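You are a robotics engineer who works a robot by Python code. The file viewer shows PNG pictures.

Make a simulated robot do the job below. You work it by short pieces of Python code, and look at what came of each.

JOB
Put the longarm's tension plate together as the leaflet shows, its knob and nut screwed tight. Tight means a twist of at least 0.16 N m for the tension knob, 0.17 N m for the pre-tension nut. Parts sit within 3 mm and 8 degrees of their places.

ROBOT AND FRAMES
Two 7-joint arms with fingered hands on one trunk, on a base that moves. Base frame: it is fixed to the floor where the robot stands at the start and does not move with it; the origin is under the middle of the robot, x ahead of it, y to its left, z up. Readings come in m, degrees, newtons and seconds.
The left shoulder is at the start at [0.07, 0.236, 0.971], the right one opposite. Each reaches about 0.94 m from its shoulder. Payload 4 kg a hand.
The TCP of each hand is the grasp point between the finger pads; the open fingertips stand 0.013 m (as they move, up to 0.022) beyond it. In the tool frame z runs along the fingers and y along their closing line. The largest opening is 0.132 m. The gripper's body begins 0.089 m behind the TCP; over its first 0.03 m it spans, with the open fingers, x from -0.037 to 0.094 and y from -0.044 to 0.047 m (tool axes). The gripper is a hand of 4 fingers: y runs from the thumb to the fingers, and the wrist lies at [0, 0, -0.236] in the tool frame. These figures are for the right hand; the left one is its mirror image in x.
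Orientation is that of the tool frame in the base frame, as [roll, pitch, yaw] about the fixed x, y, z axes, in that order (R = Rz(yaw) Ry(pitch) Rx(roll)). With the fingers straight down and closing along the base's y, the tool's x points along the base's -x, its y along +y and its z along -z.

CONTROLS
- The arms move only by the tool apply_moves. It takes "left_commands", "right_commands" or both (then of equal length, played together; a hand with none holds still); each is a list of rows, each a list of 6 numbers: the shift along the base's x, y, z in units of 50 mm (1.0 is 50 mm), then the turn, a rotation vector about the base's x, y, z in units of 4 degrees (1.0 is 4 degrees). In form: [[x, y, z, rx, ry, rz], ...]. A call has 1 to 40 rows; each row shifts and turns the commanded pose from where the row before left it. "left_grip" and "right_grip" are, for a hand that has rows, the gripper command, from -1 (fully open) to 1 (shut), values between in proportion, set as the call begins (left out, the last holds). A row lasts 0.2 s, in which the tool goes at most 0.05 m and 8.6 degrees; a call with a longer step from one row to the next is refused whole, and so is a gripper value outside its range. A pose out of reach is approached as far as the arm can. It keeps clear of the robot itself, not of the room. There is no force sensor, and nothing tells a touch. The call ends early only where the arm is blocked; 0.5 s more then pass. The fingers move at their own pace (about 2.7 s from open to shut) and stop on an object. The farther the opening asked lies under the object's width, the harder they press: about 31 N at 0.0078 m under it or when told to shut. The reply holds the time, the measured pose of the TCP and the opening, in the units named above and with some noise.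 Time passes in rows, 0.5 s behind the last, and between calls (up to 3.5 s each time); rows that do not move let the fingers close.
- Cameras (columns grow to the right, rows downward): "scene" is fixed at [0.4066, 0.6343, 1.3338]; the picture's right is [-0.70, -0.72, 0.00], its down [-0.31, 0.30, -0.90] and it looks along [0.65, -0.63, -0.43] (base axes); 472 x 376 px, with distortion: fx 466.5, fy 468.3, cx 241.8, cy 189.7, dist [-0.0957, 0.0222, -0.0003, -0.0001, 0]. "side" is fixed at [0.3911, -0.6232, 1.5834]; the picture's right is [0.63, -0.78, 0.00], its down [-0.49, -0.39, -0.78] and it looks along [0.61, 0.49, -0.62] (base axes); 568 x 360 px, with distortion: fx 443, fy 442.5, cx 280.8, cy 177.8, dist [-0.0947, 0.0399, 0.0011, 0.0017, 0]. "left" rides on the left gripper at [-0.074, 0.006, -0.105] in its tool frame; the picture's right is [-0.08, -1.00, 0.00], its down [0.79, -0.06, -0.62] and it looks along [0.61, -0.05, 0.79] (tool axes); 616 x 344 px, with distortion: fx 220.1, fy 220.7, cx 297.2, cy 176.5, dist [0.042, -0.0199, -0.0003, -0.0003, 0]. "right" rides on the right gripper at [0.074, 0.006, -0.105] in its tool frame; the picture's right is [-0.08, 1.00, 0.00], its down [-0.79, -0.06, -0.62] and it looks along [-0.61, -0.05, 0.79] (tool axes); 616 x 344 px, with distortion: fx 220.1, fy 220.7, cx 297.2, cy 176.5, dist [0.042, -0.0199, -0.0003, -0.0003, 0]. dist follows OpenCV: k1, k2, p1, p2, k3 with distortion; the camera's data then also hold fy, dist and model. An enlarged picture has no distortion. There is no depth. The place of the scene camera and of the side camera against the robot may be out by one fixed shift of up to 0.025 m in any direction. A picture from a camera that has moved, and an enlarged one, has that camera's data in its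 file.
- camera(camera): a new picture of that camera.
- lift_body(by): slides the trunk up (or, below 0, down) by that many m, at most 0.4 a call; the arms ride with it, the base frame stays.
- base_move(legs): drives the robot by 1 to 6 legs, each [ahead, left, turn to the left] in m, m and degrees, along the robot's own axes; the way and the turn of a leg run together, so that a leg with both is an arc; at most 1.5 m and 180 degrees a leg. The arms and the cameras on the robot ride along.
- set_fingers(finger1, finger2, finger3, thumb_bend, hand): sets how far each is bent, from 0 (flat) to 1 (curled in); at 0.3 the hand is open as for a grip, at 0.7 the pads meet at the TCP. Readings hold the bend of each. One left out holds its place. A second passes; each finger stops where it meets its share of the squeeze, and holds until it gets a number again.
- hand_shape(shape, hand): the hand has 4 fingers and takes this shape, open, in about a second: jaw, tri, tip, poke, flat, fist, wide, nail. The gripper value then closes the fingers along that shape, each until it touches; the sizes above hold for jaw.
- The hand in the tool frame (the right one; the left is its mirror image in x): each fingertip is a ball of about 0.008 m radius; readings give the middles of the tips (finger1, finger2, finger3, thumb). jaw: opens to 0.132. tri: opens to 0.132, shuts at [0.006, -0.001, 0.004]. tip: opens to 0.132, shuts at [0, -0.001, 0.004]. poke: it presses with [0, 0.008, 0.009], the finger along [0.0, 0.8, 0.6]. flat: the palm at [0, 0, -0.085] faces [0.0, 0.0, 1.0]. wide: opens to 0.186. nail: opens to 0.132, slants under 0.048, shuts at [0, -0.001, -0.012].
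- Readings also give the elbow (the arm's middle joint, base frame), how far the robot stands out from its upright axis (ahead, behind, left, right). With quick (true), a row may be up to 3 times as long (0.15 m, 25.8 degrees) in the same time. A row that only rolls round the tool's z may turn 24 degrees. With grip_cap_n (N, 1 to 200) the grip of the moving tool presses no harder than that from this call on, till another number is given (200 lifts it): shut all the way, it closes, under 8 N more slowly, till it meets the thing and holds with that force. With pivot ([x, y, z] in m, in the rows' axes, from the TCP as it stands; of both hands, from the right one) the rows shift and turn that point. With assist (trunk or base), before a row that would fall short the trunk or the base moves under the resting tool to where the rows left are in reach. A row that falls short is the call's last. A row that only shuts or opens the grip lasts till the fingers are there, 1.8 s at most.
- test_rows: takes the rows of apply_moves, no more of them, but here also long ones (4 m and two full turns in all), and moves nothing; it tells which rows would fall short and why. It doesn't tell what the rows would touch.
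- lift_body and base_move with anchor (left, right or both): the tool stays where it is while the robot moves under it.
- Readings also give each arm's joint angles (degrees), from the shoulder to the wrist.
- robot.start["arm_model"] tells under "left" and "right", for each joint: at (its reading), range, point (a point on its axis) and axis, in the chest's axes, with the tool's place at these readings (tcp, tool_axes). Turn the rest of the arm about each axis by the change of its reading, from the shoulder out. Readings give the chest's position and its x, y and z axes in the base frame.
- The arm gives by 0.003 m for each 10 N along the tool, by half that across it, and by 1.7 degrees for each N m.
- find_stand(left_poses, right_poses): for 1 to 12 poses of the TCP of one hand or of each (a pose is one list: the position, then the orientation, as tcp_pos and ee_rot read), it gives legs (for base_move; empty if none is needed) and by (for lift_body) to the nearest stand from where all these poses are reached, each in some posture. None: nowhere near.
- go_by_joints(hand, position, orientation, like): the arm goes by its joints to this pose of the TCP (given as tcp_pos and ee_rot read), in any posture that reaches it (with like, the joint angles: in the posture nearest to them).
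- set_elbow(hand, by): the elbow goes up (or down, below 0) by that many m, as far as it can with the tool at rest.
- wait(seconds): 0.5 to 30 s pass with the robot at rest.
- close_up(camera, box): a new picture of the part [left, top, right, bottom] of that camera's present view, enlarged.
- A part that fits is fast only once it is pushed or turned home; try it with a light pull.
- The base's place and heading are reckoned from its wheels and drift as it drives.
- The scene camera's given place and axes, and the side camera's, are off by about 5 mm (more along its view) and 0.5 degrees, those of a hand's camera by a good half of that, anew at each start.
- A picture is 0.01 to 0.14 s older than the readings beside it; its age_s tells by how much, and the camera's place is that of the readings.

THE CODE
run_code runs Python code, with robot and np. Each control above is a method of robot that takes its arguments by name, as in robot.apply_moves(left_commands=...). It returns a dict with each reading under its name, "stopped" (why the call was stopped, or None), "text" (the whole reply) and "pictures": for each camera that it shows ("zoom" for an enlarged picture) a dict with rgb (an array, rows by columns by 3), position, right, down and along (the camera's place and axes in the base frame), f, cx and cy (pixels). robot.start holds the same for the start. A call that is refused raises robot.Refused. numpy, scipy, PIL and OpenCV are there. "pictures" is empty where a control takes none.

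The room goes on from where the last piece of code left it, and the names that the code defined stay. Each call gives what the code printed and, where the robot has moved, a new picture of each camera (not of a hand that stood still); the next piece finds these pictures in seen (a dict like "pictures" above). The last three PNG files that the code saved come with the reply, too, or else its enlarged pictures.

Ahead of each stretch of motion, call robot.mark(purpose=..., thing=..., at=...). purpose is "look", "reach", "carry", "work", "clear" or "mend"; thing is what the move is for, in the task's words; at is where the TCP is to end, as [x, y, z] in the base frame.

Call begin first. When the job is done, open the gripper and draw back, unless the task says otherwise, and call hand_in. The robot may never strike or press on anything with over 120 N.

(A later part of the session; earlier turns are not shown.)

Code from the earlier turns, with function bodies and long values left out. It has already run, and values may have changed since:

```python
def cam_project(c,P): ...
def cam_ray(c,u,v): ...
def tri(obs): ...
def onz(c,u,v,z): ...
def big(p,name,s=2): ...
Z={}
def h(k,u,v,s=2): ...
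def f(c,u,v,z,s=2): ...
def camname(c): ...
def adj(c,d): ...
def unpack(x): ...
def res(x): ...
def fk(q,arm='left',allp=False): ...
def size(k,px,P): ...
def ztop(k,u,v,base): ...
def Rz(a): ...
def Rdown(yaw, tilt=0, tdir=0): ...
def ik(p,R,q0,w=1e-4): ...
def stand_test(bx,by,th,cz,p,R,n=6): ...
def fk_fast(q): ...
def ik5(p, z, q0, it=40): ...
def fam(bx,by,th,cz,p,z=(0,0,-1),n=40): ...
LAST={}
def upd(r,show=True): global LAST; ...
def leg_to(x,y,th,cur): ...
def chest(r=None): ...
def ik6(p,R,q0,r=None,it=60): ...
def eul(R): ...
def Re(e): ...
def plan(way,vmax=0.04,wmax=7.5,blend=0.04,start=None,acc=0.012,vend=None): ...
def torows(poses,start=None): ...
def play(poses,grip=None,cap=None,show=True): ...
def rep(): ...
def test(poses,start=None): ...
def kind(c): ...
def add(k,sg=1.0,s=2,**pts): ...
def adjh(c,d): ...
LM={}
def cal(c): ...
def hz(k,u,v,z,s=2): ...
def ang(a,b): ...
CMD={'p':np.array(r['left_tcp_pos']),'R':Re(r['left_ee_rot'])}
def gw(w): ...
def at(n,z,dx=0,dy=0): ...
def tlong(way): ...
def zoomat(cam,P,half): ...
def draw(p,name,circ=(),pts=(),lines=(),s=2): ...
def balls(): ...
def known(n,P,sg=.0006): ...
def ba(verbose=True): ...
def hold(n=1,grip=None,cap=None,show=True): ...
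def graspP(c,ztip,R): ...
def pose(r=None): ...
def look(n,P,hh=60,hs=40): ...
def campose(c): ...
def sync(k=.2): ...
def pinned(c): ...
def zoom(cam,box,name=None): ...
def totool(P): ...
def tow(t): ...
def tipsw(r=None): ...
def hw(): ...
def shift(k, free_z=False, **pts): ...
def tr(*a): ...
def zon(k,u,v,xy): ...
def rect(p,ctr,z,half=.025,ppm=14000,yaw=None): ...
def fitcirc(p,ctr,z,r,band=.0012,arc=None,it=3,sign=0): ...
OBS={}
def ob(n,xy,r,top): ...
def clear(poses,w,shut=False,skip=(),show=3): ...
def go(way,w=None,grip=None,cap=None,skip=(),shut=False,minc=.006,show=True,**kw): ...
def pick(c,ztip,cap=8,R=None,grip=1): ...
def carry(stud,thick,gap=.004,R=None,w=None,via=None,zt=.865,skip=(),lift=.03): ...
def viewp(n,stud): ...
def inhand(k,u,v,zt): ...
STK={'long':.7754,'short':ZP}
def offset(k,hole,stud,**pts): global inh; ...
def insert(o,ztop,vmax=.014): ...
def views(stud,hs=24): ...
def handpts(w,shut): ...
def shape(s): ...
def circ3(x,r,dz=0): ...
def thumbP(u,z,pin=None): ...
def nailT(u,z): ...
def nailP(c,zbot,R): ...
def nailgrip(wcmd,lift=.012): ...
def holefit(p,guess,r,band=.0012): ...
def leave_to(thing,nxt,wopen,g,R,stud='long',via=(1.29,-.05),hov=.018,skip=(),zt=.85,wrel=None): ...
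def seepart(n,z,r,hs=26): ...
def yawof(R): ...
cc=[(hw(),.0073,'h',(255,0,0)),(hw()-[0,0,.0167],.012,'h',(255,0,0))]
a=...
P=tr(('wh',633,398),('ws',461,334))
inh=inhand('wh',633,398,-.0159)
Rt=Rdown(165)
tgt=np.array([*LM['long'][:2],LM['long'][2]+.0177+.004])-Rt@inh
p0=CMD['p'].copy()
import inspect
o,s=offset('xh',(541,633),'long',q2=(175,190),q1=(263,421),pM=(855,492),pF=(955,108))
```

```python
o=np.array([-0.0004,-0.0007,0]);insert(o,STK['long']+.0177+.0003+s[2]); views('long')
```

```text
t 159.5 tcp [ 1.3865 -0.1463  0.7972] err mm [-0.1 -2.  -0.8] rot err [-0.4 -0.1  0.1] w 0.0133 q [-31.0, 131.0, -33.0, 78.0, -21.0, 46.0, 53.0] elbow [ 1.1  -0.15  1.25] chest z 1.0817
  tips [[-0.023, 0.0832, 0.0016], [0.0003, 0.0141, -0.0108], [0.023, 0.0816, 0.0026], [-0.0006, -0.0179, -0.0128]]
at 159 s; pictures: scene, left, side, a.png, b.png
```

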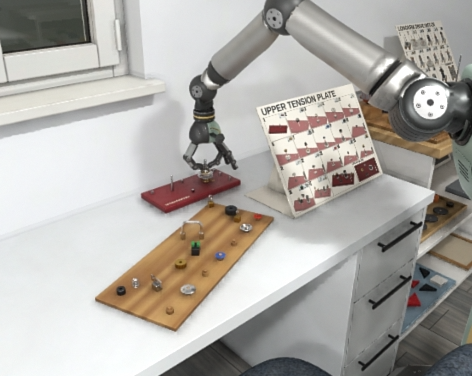

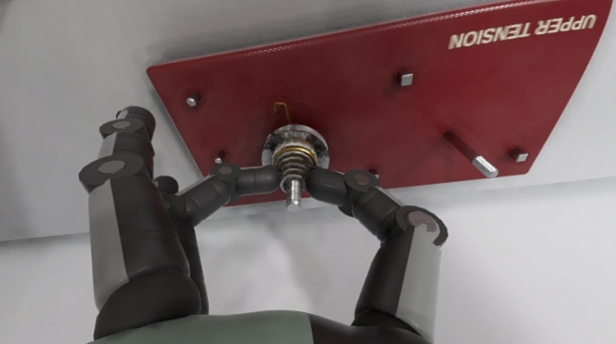

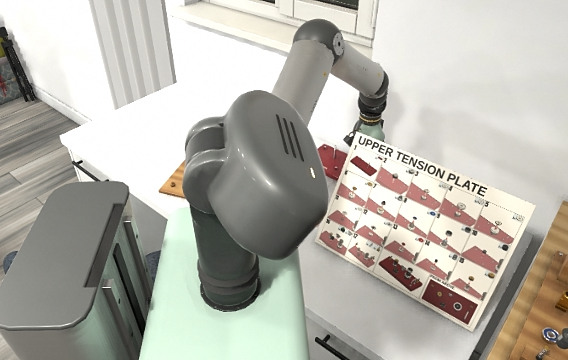

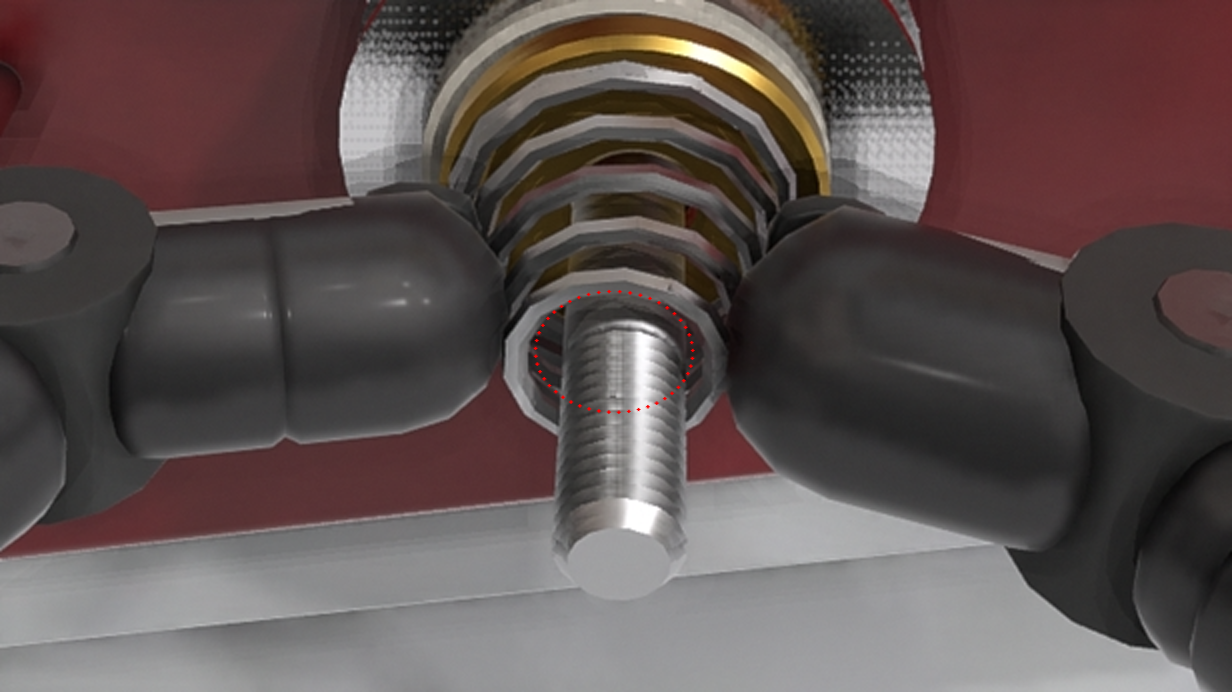

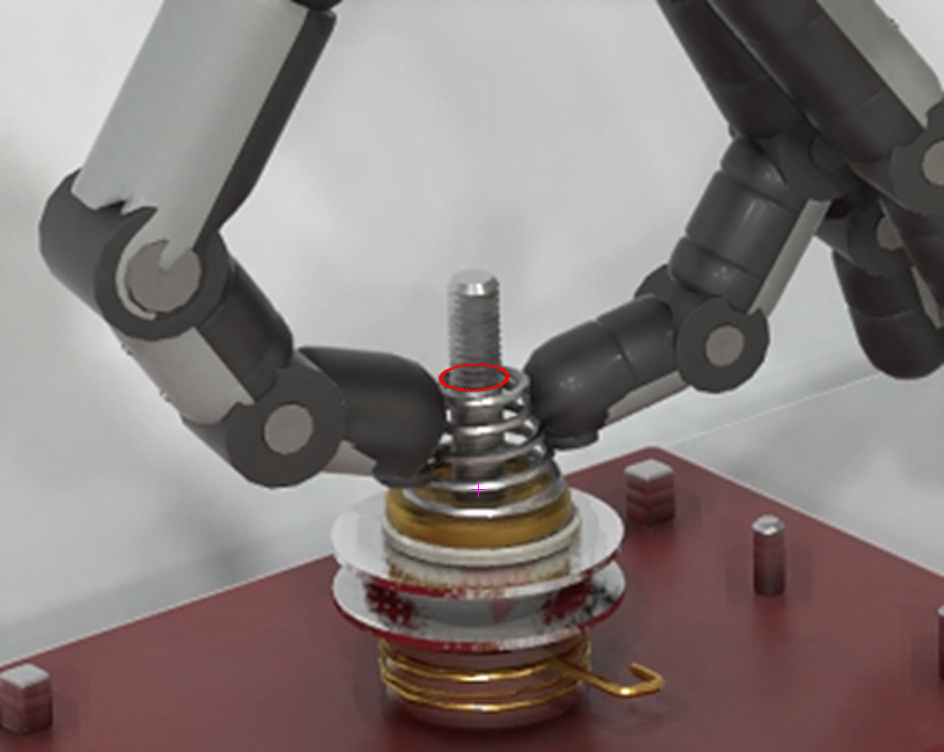

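```python
print({k:(np.round(v[0],3).tolist(),v[1],v[2]) for k,v in OBS.items()})
print(LM.keys())
for yaw in range(85,200,15):
    R=Rdown(yaw);g=nailP(LM['blue'],.7585,R)
    print(yaw,clear([(g,R)],.032,False,('blue','ped_blue')),clear([(g,R)],.012,True,('blue','ped_blue')))
```

```text
{'spacer': ([1.11, 0.305], 0.0095, 0.762), 'nut': ([1.101, 0.164], 0.0128, 0.764), 'dome': ([1.021, 0.206], 0.0155, 0.763), 'blue': ([1.066, 0.083], 0.011, 0.763), 'cup': ([1.111, -0.041], 0.015, 0.764), 'red': ([1.134, -0.103], 0.01, 0.763), 'knob': ([1.201, -0.073], 0.016, 0.769), 'spring': ([1.111, 0.271], 0.007, 0.766), 'eye1': ([1.27, -0.064], 0.009, 0.786), 'eye2': ([1.162, -0.06], 0.009, 0.786), 'pL': ([1.425, 0.018], 0.004, 0.77), 'pM': ([1.426, -0.086], 0.004, 0.77), 'pF': ([1.355, -0.071], 0.004, 0.77), 'pR': ([1.421, -0.205], 0.004, 0.77), 'q1': ([1.388, -0.201], 0.003, 0.7725), 'q2': ([1.344, -0.2], 0.003, 0.7725), 'long': ([1.387, -0.143], 0.004, 0.83), 'short': ([1.401, -0.034], 0.003, 0.809), 'guide0': ([1.054, 0.245], 0.004, 0.778), 'ubar0': ([1.16, 0.058], 0.006, 0.8), 'guide1': ([1.064, 0.245], 0.008, 0.778), 'ubar1': ([1.167, 0.066], 0.006, 0.8), 'guide2': ([1.073, 0.245], 0.008, 0.778), 'ubar2': ([1.175, 0.074], 0.006, 0.8), 'guide3': ([1.082, 0.245], 0.008, 0.778), 'ubar3': ([1.182, 0.083], 0.006, 0.8), 'guide4': ([1.091, 0.245], 0.004, 0.778), 'ubar4': ([1.189, 0.091], 0.006, 0.8), 'sensor': ([1.122, 0.104], 0.016, 0.777), 'Lstack': ([1.387, -0.143], 0.022, 0.7885), 'hook': ([1.36, -0.146], 0.006, 0.773), 'ped_white1': ([0.998, 0.268], 0.007, 0.763), 'ped_white2': ([1.088, 0.021], 0.007, 0.763), 'ped_brass': ([1.043, 0.144], 0.007, 0.763)}
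dict_keys(['spacer', 'nut', 'check', 'white1', 'dome', 'brass', 'blue', 'white2', 'cup', 'red', 'knob', 'wheel', 'eye1', 'eye2', 'pF', 'cone', 'spring', 'pL', 'pM', 'pR', 'q1', 'q2', 'long', 'short', 'check2', 'f1a', 'f3a', 'f2a', 'tha', 'hc', 'longB', 'shortB', 'f1b', 'f3b', 'g1', 'g2', 'u1', 'u2', 'top'])
85 [('sensor', 0.1, 'th'), ('ubar0', 20.9, 'th'), ('ubar1', 24.7, 'th')] [('sensor', 0.9, 'th'), ('ubar0', 26.5, 'th'), ('ubar1', 30.7, 'th')]
100 [('sensor', -11.0, 'th'), ('ubar0', 30.4, 'th'), ('ubar1', 31.3, 'th')] [('sensor', -6.1, 'th'), ('ubar0', 34.2, 'th'), ('ubar1', 36.0, 'th')]
115 [('sensor', -11.0, 'th'), ('nut', 38.9, 'th'), ('ubar1', 43.5, 'th')] [('sensor', -7.8, 'th'), ('nut', 40.8, 'th'), ('ubar0', 46.0, 'th')]
130 [('sensor', -6.3, 'th'), ('nut', 27.2, 'th'), ('ped_brass', 45.8, 'th')] [('sensor', -3.7, 'th'), ('nut', 30.9, 'th'), ('ped_white2', 44.7, 'idle')]
145 [('sensor', 6.5, 'th'), ('nut', 18.9, 'th'), ('ped_brass', 37.7, 'th')] [('sensor', 6.4, 'th'), ('nut', 24.3, 'th'), ('ped_white2', 28.8, 'idle')]
160 [('nut', 16.8, 'th'), ('sensor', 19.8, 'th'), ('ped_brass', 26.2, 'th')] [('ped_white2', 12.7, 'idle'), ('sensor', 18.3, 'th'), ('nut', 22.6, 'th')]
175 [('ped_brass', 14.3, 'th'), ('cup', 14.4, 'idle'), ('ped_white2', 15.4, 'f2')] [('ped_white2', -1.7, 'idle'), ('ped_brass', 17.6, 'th'), ('nut', 26.4, 'th')]
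190 [('ped_brass', 5.3, 'th'), ('cup', 5.9, 'idle'), ('ped_white2', 6.8, 'f2')] [('ped_white2', -1.9, 'idle'), ('ped_brass', 11.1, 'th'), ('cup', 26.9, 'idle')]
at 159 s; pictures: none, as the robot has not moved
```

```python
STK['long']=.7954+.0177
R=Rdown(157);g=nailP(LM['blue'],.7585,R)
leave_to('cone spring','blue washer',.032,g,R,skip=('long','Lstack','blue'))
OBS['Lstack2']=(LM['long'][:2].copy(),.012,.8131)
c,r=seepart('blue',.7615,.011)
Z['st']=zoomat('scene',at('long',.797),24);draw(Z['st'],'c.png',[(at('long',STK['long']),.007,'h',(255,0,0))])
```

```text
rows 16 clear [('sensor', 19.0, 'th'), ('leaflet', 24.0, 'idle'), ('nut', 26.3, 'th')]
t 164.9 tcp [1.0762 0.0734 0.822 ] err mm [10.8 -7.7 50. ] rot err [-0.1  0.4  0. ] w 0.0316 q [74.0, 147.0, -82.0, 115.0, -84.0, 12.0, -5.0] elbow [0.8  0.11 1.16] chest z 1.081
  tips [[-0.0229, 0.1021, -0.0118], [0.0004, 0.0237, -0.0109], [0.0241, 0.1037, -0.0121], [-0.0004, -0.0257, -0.0124]]
code48:13: RuntimeWarning: divide by zero encountered in divide
  d=v[:,4:]-v[:,:-4];g=np.linalg.norm(d,axis=2) if sign==0 else sign*d.sum(2);j=g.argmax(1);E=ctr+U*rr[j+2][:,None];w=np.clip(g.max(1)/np.median(g.max(1)),0,1)
code48:13: RuntimeWarning: invalid value encountered in divide
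  d=v[:,4:]-v[:,:-4];g=np.linalg.norm(d,axis=2) if sign==0 else sign*d.sum(2);j=g.argmax(1);E=ctr+U*rr[j+2][:,None];w=np.clip(g.max(1)/np.median(g.max(1)),0,1)
Traceback (most recent call last):
  File "code95", line 5, in <module>
    c,r=seepart('blue',.7615,.011)
        ~~~~~~~^^^^^^^^^^^^^^^^^^^
  File "code82", line 11, in seepart
    c_,r_,q=fitcirc(a,LM[n],z,r,.003,arc=(yaw+180,110));print(n,c_.round(4),'dia',round(r_*2e3,2),q,'off',((c_-LM[n])*1e3).round(1))
            ~~~~~~~^^^^^^^^^^^^^^^^^^^^^^^^^^^^^^^^^^^^
  File "code48", line 14, in fitcirc
    s=least_squares(lambda x:(np.linalg.norm(E-x[:2],axis=1)-x[2])*w/.0001,[*ctr,r],loss='cauchy',x_scale=.001);ctr,r=s.x[:2],s.x[2];band=max(band*.6,.0005)
ValueError: Residuals are not finite in the initial point.
at 165 s; pictures: scene, left, side, 384_zoom.png, 386_zoom.png
```

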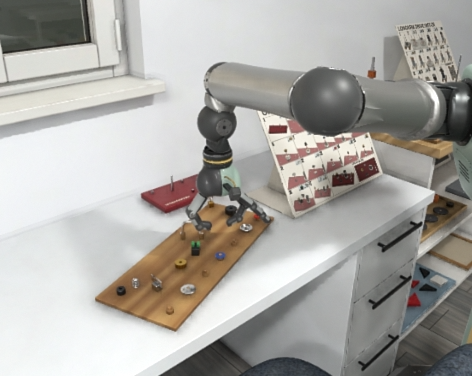

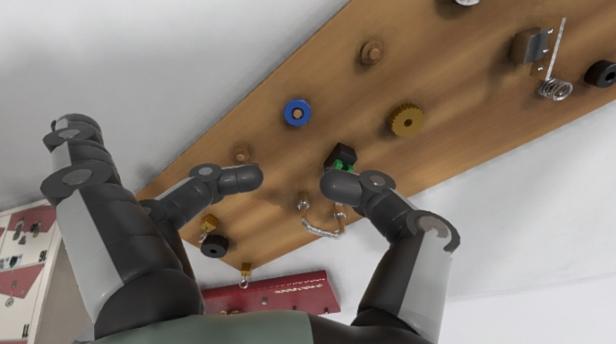

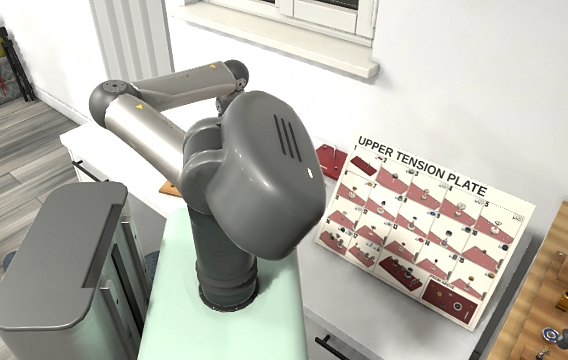

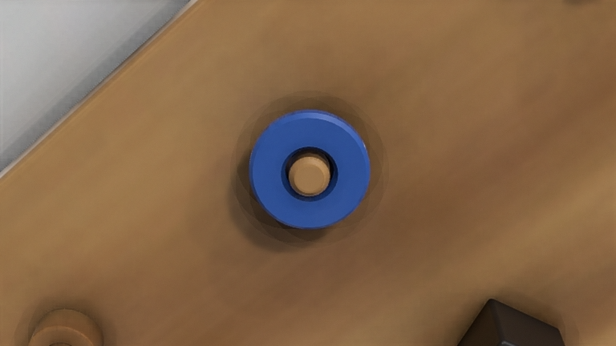

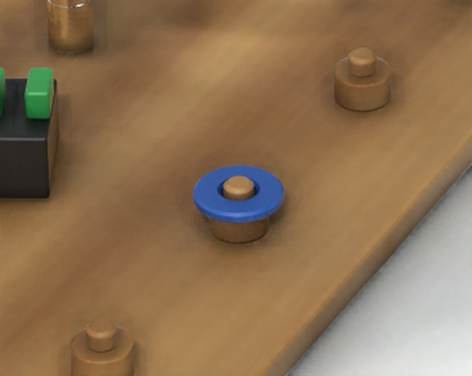

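```python
p,Rm=pose();CMD['p']=p.copy();CMD['R']=Rdown(157)
for j in robot.start['arm_model']['left'] if isinstance(robot.start['arm_model']['left'],list) else [robot.start['arm_model']['left']]:print(j)
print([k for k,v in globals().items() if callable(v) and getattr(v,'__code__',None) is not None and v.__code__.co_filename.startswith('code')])
R=Rdown(157);g=nailP(LM['blue'],.7585,R)
test(plan([(g+[0,0,.03],R),(g,R)]))
```

```text
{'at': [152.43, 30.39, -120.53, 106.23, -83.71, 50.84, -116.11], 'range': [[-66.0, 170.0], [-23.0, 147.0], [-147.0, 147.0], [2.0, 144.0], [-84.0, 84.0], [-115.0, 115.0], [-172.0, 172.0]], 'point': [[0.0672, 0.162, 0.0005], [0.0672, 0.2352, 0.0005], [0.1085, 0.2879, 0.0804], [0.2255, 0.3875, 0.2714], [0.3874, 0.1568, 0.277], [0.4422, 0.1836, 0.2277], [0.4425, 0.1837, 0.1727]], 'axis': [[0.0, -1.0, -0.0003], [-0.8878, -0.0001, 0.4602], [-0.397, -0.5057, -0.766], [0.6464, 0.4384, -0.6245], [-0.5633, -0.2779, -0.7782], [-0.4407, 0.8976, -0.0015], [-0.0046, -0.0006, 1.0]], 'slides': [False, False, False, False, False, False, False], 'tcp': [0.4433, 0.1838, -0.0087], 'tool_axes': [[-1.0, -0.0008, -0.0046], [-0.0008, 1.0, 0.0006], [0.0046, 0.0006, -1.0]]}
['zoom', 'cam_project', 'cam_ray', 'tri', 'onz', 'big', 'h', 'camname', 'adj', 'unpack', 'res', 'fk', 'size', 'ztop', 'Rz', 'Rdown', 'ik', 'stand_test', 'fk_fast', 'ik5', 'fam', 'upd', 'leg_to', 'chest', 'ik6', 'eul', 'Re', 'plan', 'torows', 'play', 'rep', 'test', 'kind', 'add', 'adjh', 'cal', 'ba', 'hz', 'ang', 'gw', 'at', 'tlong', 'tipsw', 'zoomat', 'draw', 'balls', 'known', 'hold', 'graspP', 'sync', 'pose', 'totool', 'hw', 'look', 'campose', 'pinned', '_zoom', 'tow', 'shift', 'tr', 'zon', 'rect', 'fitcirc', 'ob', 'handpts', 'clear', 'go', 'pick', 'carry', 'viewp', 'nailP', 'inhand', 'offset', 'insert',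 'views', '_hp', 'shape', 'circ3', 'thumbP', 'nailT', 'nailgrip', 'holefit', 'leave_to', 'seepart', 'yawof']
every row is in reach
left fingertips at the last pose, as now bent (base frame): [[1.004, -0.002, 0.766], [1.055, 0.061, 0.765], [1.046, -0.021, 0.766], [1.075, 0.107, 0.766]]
at 165 s; pictures: scene, side
```

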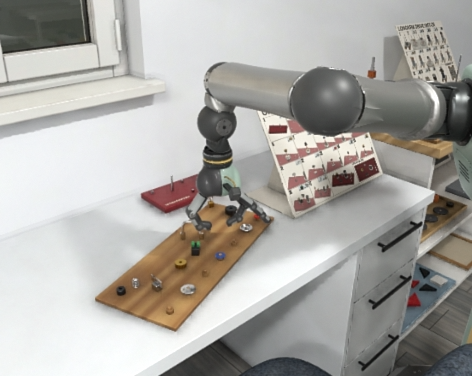

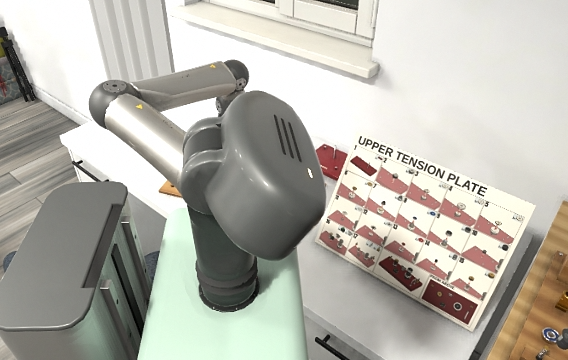

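```python
o_,C_=chest()
for n,z in [('blue',.755),('blue',.82),('dome',.755),('dome',.82),('nut',.76),('spacer',.76),('cup',.755),('cup',.82),('red',.755),('knob',.76),('g1',.77)]:
    f=fam(o_[0],o_[1],-48.3,o_[2],at(n,z),n=30)
    f2=sorted(f,key=lambda t:t[2][2])
    print(n,z,'best',round(f[0][0],1),f[0][1][:6],f[0][2],'| low',f2[0][1][:6],f2[0][2],'| high',f2[-1][1][:6],f2[-1][2])
```

```text
blue 0.755 best 14.9 [-43. 132. -97. 117.  49.  13.] [ 1.11 -0.14  1.24] | low [ 85. 146. -93. 113. -83.   2.] [0.79 0.12 1.1 ] | high [  10.  139. -101.  119.   -3.   19.] [ 0.96 -0.02  1.32]
blue 0.82 best 10.4 [ -50.  137. -105.  117.   65.   18.] [ 1.12 -0.18  1.24] | low [ -50.  137. -105.  117.   65.   18.] [ 1.12 -0.18  1.24] | high [  -8.  146. -102.  120.   16.   27.] [ 0.99 -0.1   1.35]
dome 0.755 best 27.2 [ -27.  116. -120.   98.   56.   19.] [ 1.08 -0.04  1.2 ] | low [ -61.  110. -104.   95.   76.    8.] [ 1.11 -0.06  1.13] | high [  30.  139. -119.  102.  -11.   29.] [0.9  0.04 1.29]
dome 0.82 best 20.5 [ -23.  124. -126.  100.   58.   26.] [ 1.06 -0.06  1.25] | low [ -34.  119. -125.   98.   70.   21.] [ 1.09 -0.06  1.21] | high [  23.  146. -115.  104.  -10.   36.] [0.89 0.01 1.33]
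nut 0.76 best 24.6 [ -38.  122. -104.   97.   54.   21.] [ 1.1  -0.09  1.21] | low [ 85. 141. -93.  91. -84.   4.] [0.82 0.12 1.1 ] | high [  15.  133. -106.  101.   -3.   31.] [0.97 0.   1.29]
spacer 0.76 best 23.0 [  37.  124. -123.   68.  -12.   48.] [0.95 0.06 1.21] | low [ 82. 127. -99.  46. -82.  15.] [0.91 0.11 1.1 ] | high [  24.  119. -132.   68.   19.   47.] [0.99 0.04 1.21]
cup 0.755 best 14.8 [ 62. 132. -86. 125. -66.   5.] [0.89 0.1  1.18] | low [ 84. 132. -91. 124. -84.   0.] [0.88 0.11 1.1 ] | high [ -1. 141. -77. 128.  -8.  13.] [ 0.99 -0.07  1.33]
cup 0.82 best 8.6 [ 52. 138. -73. 127. -66.  16.] [0.87 0.08 1.23] | low [ 71. 134. -75. 126. -83.  11.] [0.87 0.11 1.16] | high [ 21. 147. -74. 129. -31.  21.] [ 0.91 -0.02  1.34]
red 0.755 best 17.3 [ 52. 124. -76. 127. -63.   6.] [0.95 0.07 1.19] | low [ 71. 122. -84. 126. -76.   2.] [0.94 0.09 1.13] | high [-22. 147. -65. 129.   7.  13.] [ 1.04 -0.17  1.33]
knob 0.76 best 25.7 [ 39. 121. -69. 112. -58.  13.] [0.98 0.05 1.21] | low [ 80. 116. -87. 109. -84.   2.] [0.97 0.08 1.1 ] | high [-19. 141. -63. 115.   1.  22.] [ 1.05 -0.14  1.32]
g1 0.77 best 25.1 [ -21.  113. -122.   80.   58.   27.] [ 1.07 -0.03  1.19] | low [ 83. 138. -93.  73. -84.   7.] [0.84 0.12 1.11] | high [  32.  133. -114.   86.  -18.   39.] [0.93 0.05 1.26]
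at 165 s; pictures: none, as the robot has not moved
```

```python
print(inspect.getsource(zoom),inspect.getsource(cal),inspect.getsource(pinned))
def play(poses,grip=None,cap=None,show=True,**ex):
    for i in range(0,len(poses),40):
        ch=poses[i:i+40];kw=dict(ex)
        if grip is not None:kw['left_grip']=float(grip)
        if cap is not None:kw['grip_cap_n']=cap
        r=robot.apply_moves(left_commands=torows(ch),**kw);CMD['p'],CMD['R']=ch[-1][0].copy(),ch[-1][1].copy()
        upd(r,False)
        short=[l for l in r['text'].split('\n') if 'out of reach' in l or 'short by' in l]
        if r['stopped'] or short:
            rep();CMD['p'],CMD['R']=pose();raise RuntimeError('STOPPED %s %s'%(r['stopped'],short))
    if show:rep()
    return r
def reach_ok(ps):
    t=robot.test_rows(left_commands=torows(ps[:40]))['text']
    if 'every row is in reach' not in t:print(t);return False
    return True
def go(way,w=None,grip=None,cap=None,skip=(),shut=False,minc=.006,show=True,**kw):
    ps=plan(way,**kw);cl=clear(ps,w or LAST['left_width'],shut,skip);print('rows',len(ps),'clear',cl)
    if cl[0][1]<minc*1e3:raise RuntimeError('too close')
    if not reach_ok(ps):raise RuntimeError('reach')
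    return play(ps,grip=grip,cap=cap,show=show)
c,r=seepart('blue',.7615,.011)
Z['st']=zoomat('scene',at('long',.797),24);draw(Z['st'],'c.png',[(at('long',STK['long']),.007,'h',(255,0,0))])
```

```text
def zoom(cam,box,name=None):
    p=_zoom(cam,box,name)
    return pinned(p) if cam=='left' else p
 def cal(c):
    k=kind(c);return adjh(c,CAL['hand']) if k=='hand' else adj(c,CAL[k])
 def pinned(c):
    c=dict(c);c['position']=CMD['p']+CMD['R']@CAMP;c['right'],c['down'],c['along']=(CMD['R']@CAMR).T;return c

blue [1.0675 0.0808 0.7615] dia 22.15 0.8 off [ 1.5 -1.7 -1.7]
at 165 s; pictures: a.png, b.png, c.png
```

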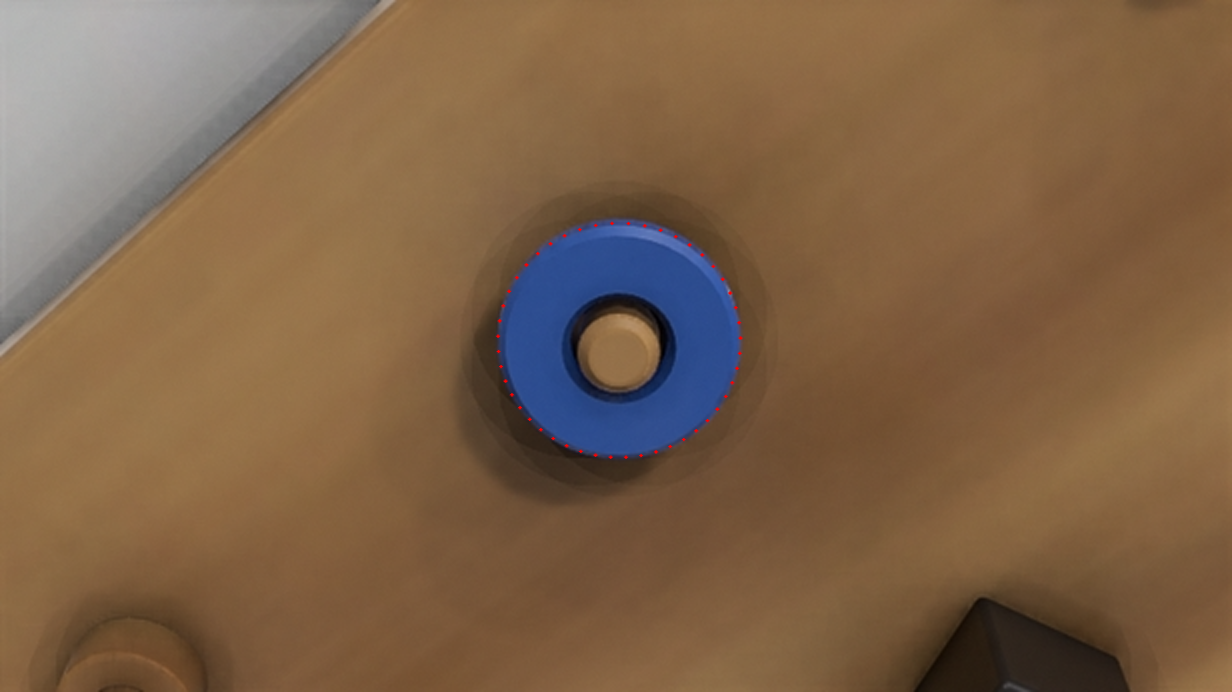

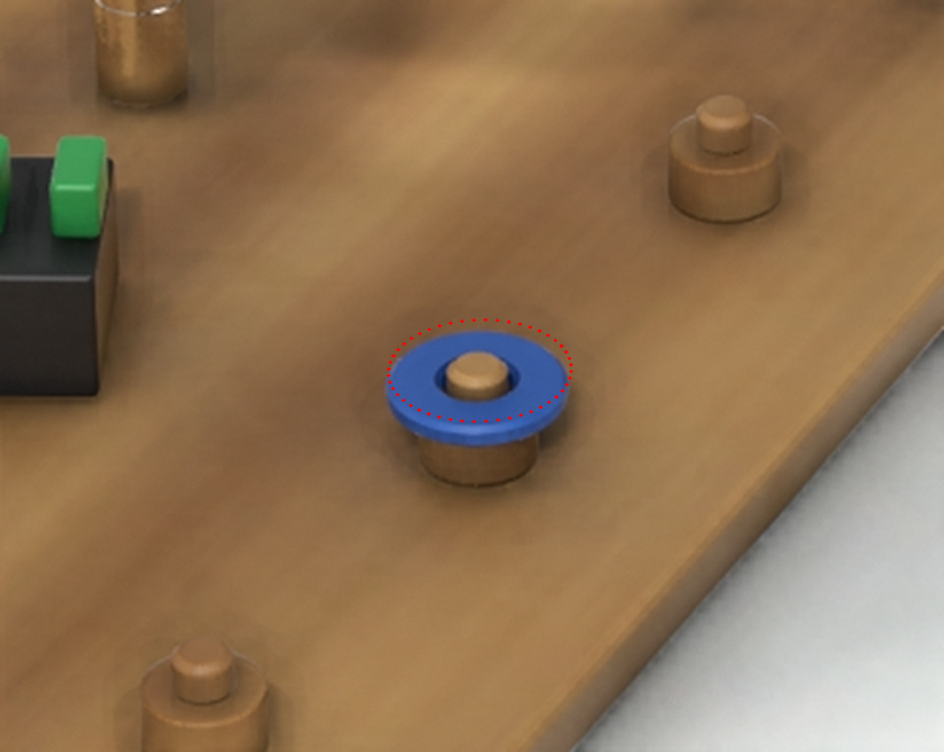

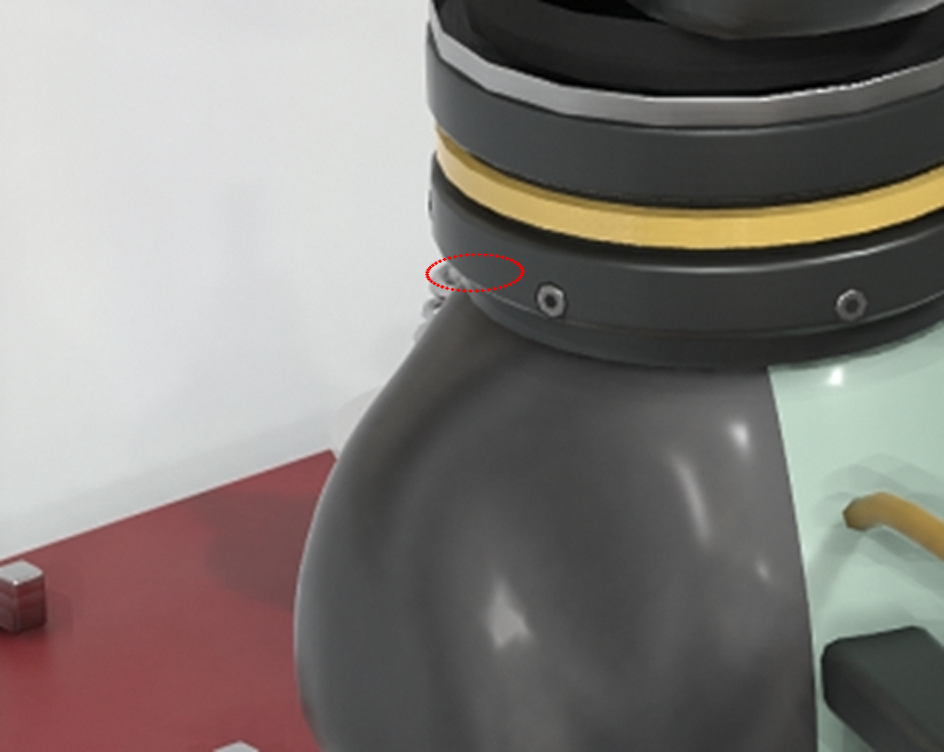

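```python
LM['blue']=np.array([1.0668,.0815,.761]);R=Rdown(157);g=nailP(LM['blue'],.7585,R)
go([(g+[0,0,.035],R),(g+[0,0,.016],R)],skip=('blue',),acc=.009);sync(.4)
c,r=seepart('blue',.7610,.011)
```

```text
rows 5 clear [('sensor', 17.4, 'th'), ('nut', 25.9, 'th'), ('ped_white2', 32.8, 'f2')]
t 166.7 tcp [1.0656 0.0816 0.7718] err mm [-0.6  1.5  1.8] rot err [-0.   0.4  0.1] w 0.0316 q [82.0, 147.0, -90.0, 114.0, -84.0, 4.0, -8.0] elbow [0.79 0.12 1.12] chest z 1.0788
  tips [[-0.0229, 0.1021, -0.0118], [0.0004, 0.0237, -0.0109], [0.0241, 0.1037, -0.0121], [-0.0004, -0.0257, -0.0124]]
blue [1.0672 0.0804 0.761 ] dia 22.19 0.9222222222222223 off [ 0.4 -1.1  0. ]
at 167 s; pictures: scene, left, side, a.png, b.png
```

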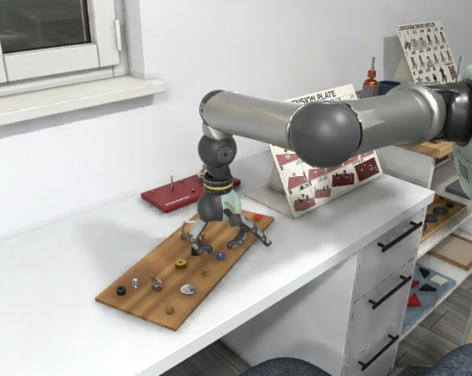

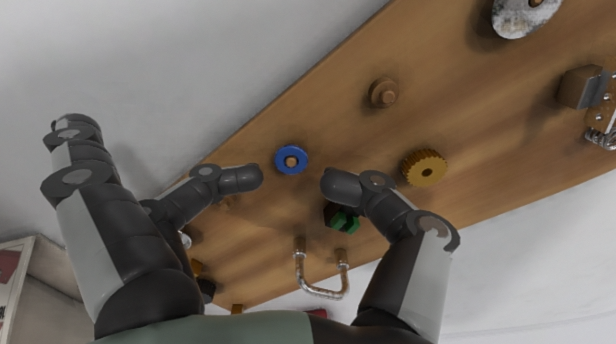

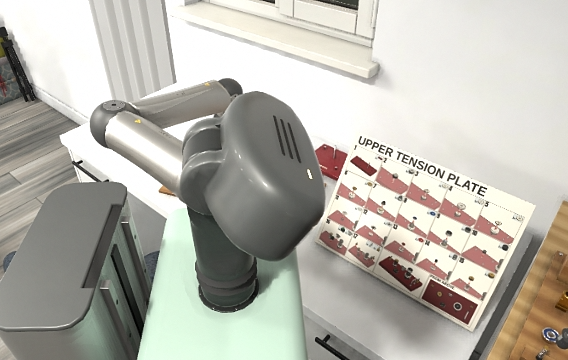

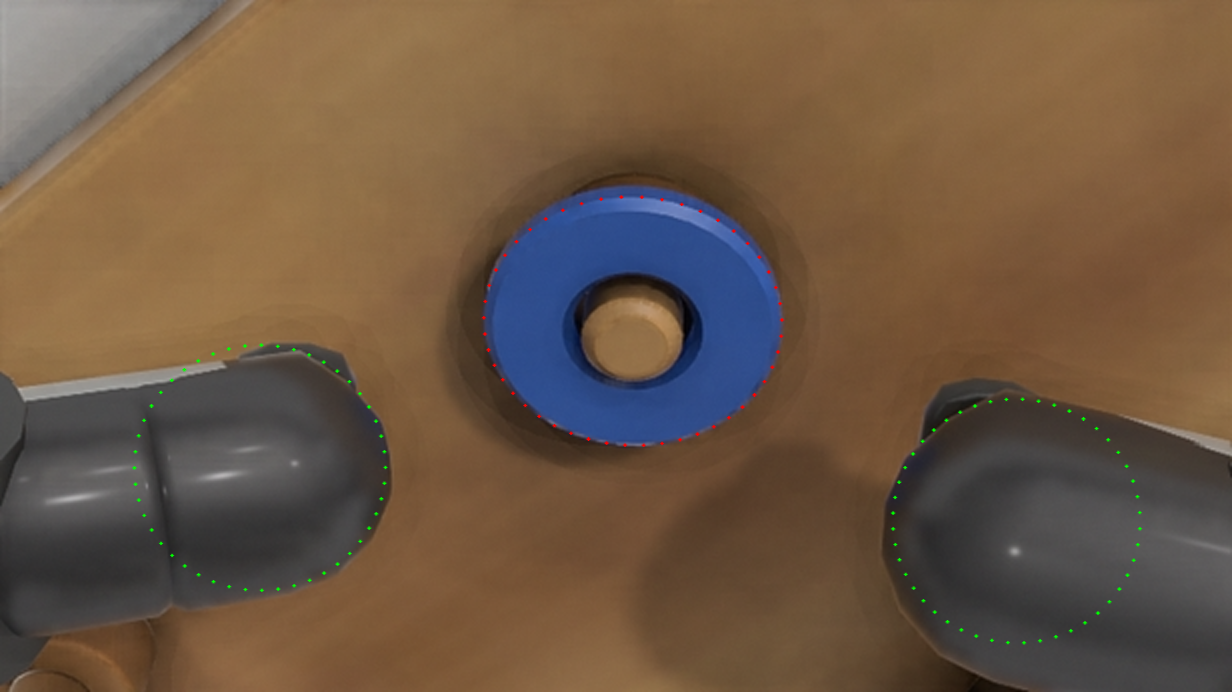

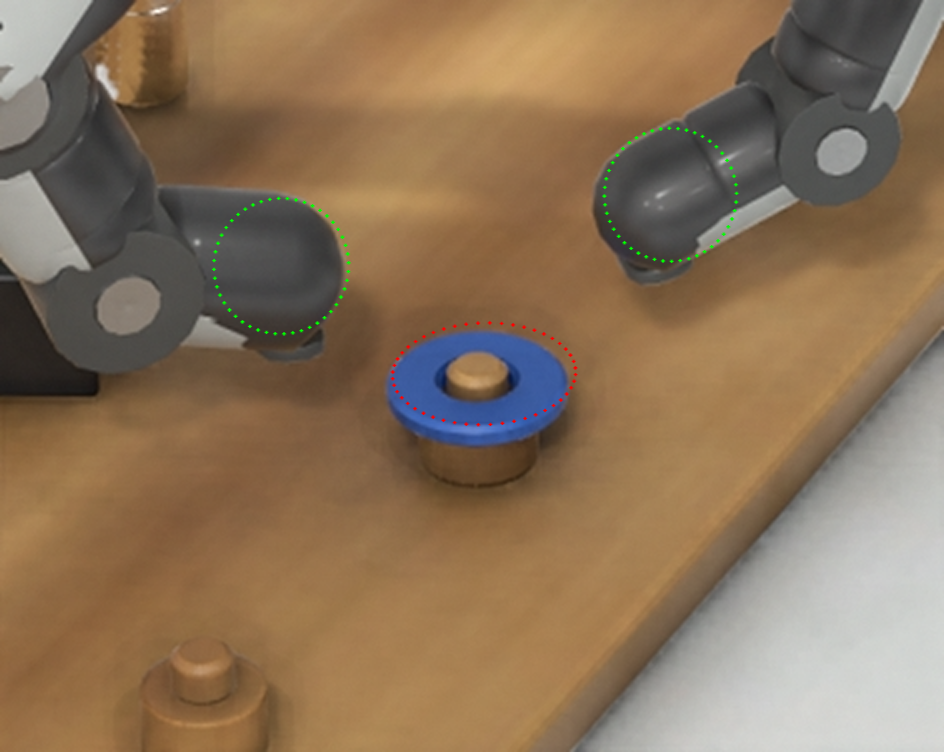

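```python
LM['blue']=np.array([1.0670,.0809,.761]);g=nailP(LM['blue'],.7585,CMD['R'])
ps=plan([(g+[0,0,.006],CMD['R']),(g,CMD['R'])],acc=.006);print(reach_ok(ps));play(ps)
c,r=seepart('blue',.7610,.011)
```

```text
True
t 168.3 tcp [1.0663 0.0802 0.7541] err mm [-0.1  0.7  0.1] rot err [-0.   0.4  0.1] w 0.0316 q [79.0, 146.0, -94.0, 114.0, -78.0, 4.0, -7.0] elbow [0.79 0.12 1.13] chest z 1.0796
  tips [[-0.0229, 0.1021, -0.0118], [0.0004, 0.0237, -0.0109], [0.0241, 0.1037, -0.0121], [-0.0004, -0.0257, -0.0124]]
blue [1.067 0.08  0.761] dia 22.02 0.7888888888888889 off [ 0.  -0.9  0. ]
at 168 s; pictures: scene, left, side, a.png, b.png
```

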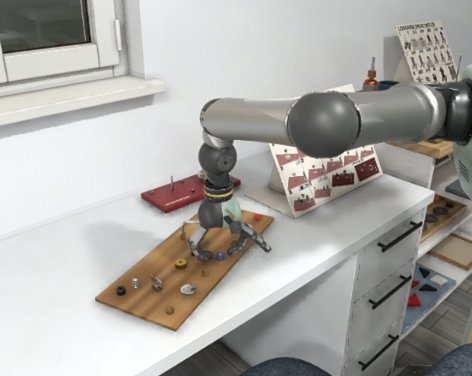

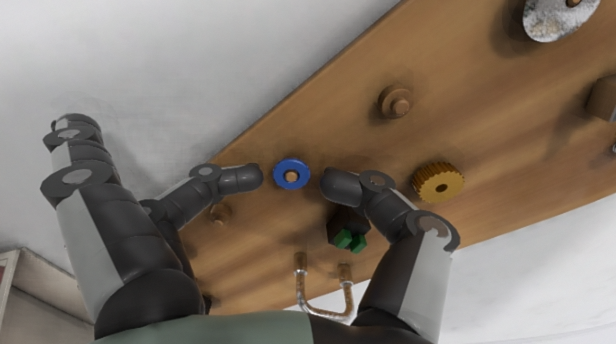

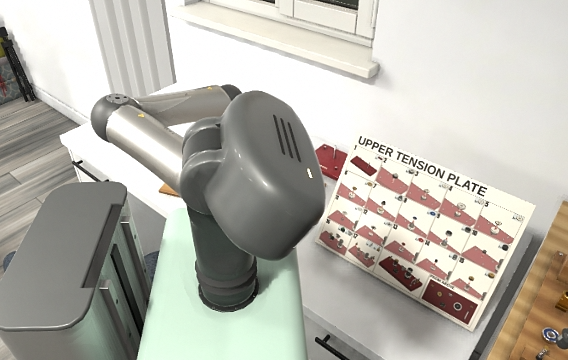

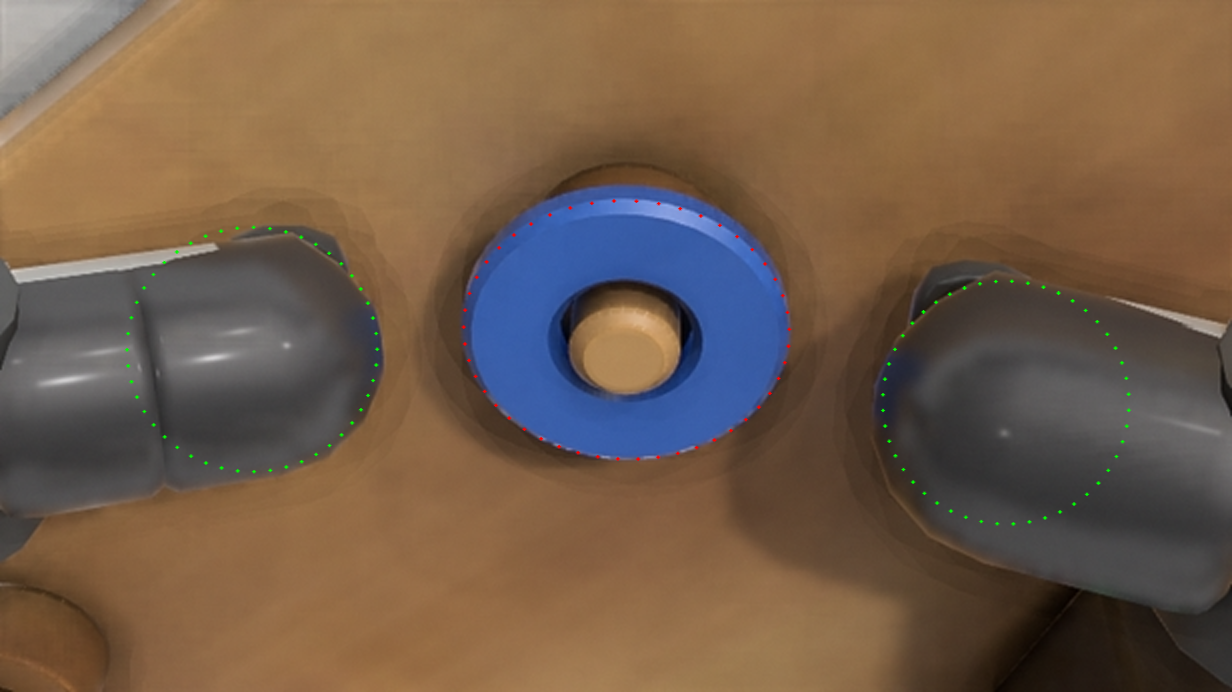

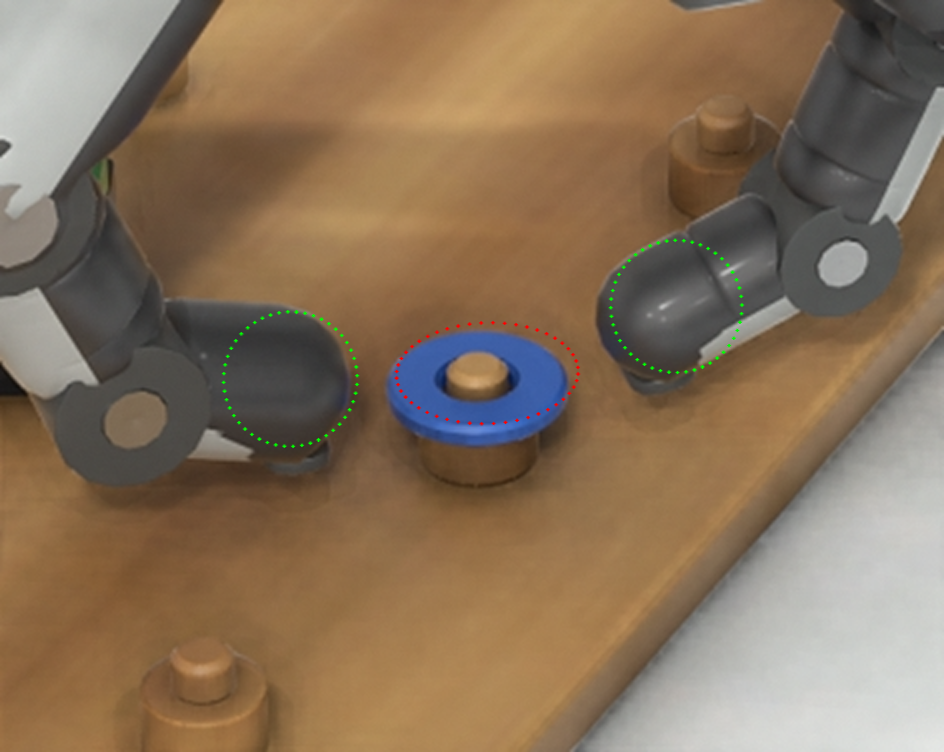

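```python
robot.mark(purpose='carry',thing='blue washer',at=[1.387,-.143,.81])
ok=nailgrip(.008);print(ok);rep()
inh=np.array([.001,-.0022,-.0065])
a,b=look('w',hw(),60,26);draw(a,'a.png',[(hw(),.011,'h',(255,0,0))]);draw(b,'b.png',[(hw(),.011,'h',(255,0,0))])
```

```text
t 170.3 tcp [1.0651 0.0809 0.7543] err mm [-1.3  1.4  0.3] rot err [-0.   0.4  0.1] w 0.015 q [79.0, 146.0, -94.0, 114.0, -78.0, 4.0, -7.0] elbow [0.79 0.12 1.13] chest z 1.0796
  tips [[-0.0234, 0.0866, 0.0005], [0.0004, 0.0136, -0.0111], [0.0233, 0.0895, -0.0027], [-0.0006, -0.0192, -0.0134]]
widths 0.015 0.0142
True
t 171.6 tcp [1.068  0.0799 0.7656] err mm [ 1.6  0.4 -0.4] rot err [-0.   0.4  0.1] w 0.0142 q [71.0, 146.0, -94.0, 115.0, -71.0, 8.0, -5.0] elbow [0.8  0.11 1.17] chest z 1.0821
  tips [[-0.0234, 0.0866, 0.0005], [-0.0003, 0.0126, -0.0106], [0.0229, 0.0913, -0.0019], [-0.0006, -0.0192, -0.0134]]
at 172 s; pictures: scene, left, side, a.png, b.png
```

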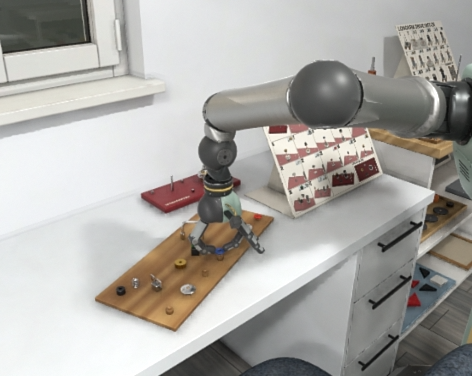

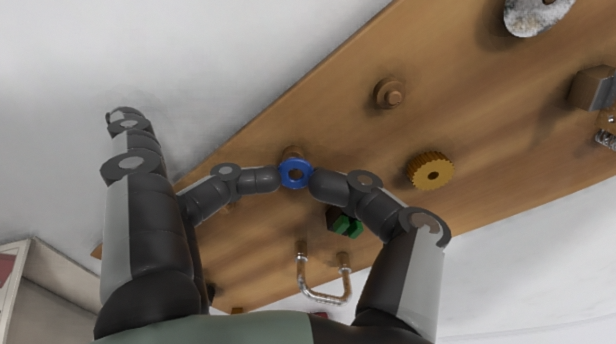

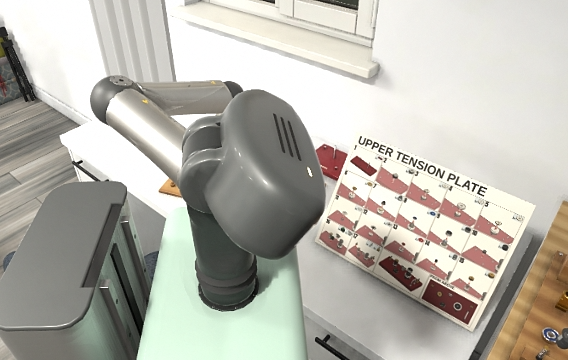

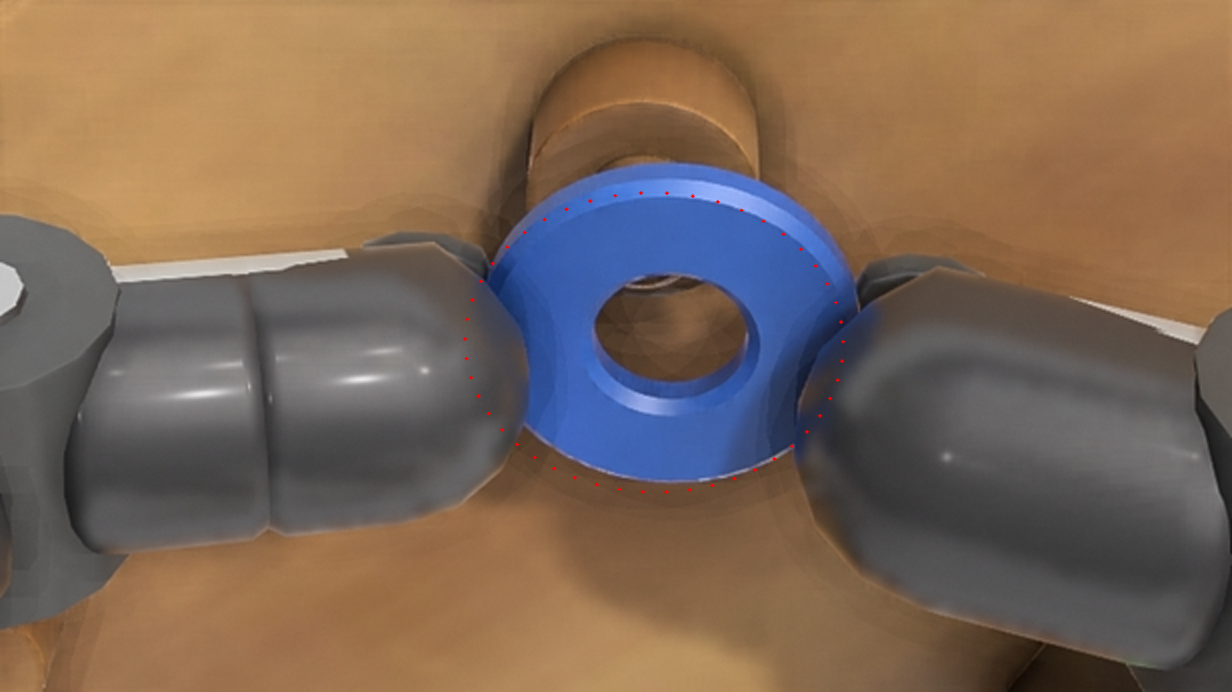

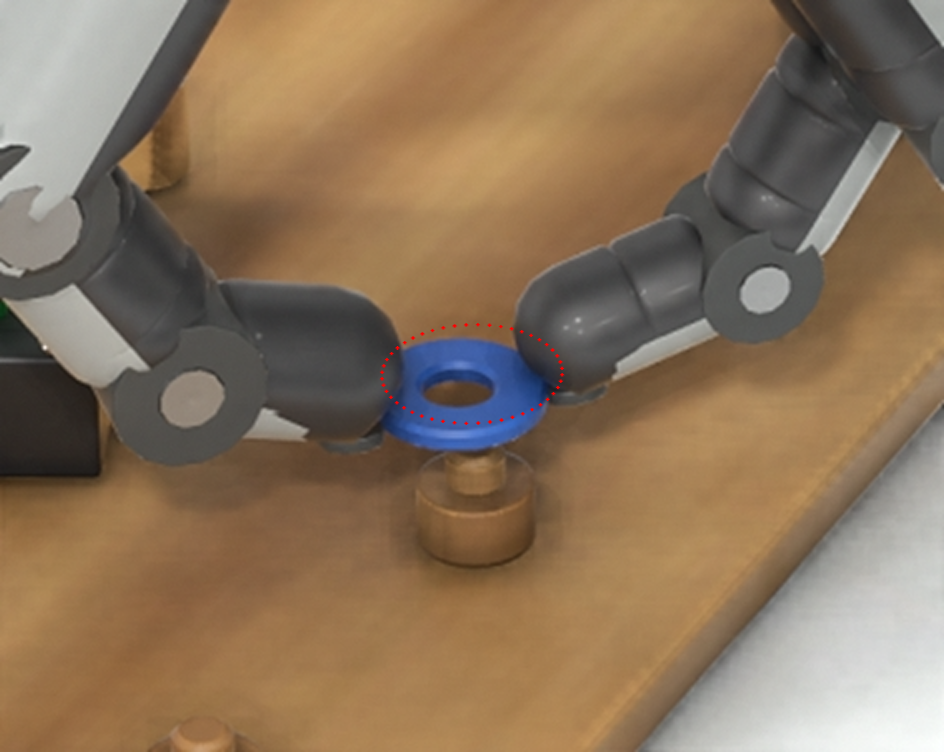

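```python
inh=inhand('wh',675,338,-.0058);print(inh);del OBS['blue'];ob('ped_blue',LM['blue'][:2],.007,.763)
R=Rdown(157);tgt=np.array([*LM['long'][:2],LM['long'][2]+.003+.005])-R@inh;p0=CMD['p'].copy()
way=[(p0+[0.005,-0.003,.035],R),(np.array([1.16,.02,.845]),R),(tgt+[-.03,.01,.03],R),(tgt+[0,0,.025],R),(tgt,R)]
go(way,shut=True,skip=('long',),blend=.04);sync();viewp('x','long')
```

```text
[ 0.00058019 -0.00339975 -0.00580319]
rows 15 clear [('ped_blue', 15.1, 'f2'), ('sensor', 17.0, 'th'), ('Lstack2', 21.3, 'th')]
t 175.5 tcp [ 1.3854 -0.1456  0.8304] err mm [ 0.3  0.4 -1.1] rot err [-0.1  0.4  0.2] w 0.0138 q [-24.0, 117.0, -8.0, 69.0, -66.0, 35.0, 16.0] elbow [ 1.1  -0.09  1.21] chest z 1.0804
  tips [[-0.0234, 0.0866, 0.0005], [-0.0003, 0.0126, -0.0106], [0.0229, 0.0913, -0.0019], [-0.0006, -0.0192, -0.0134]]
at 176 s; pictures: scene, left, side, a.png, b.png
```

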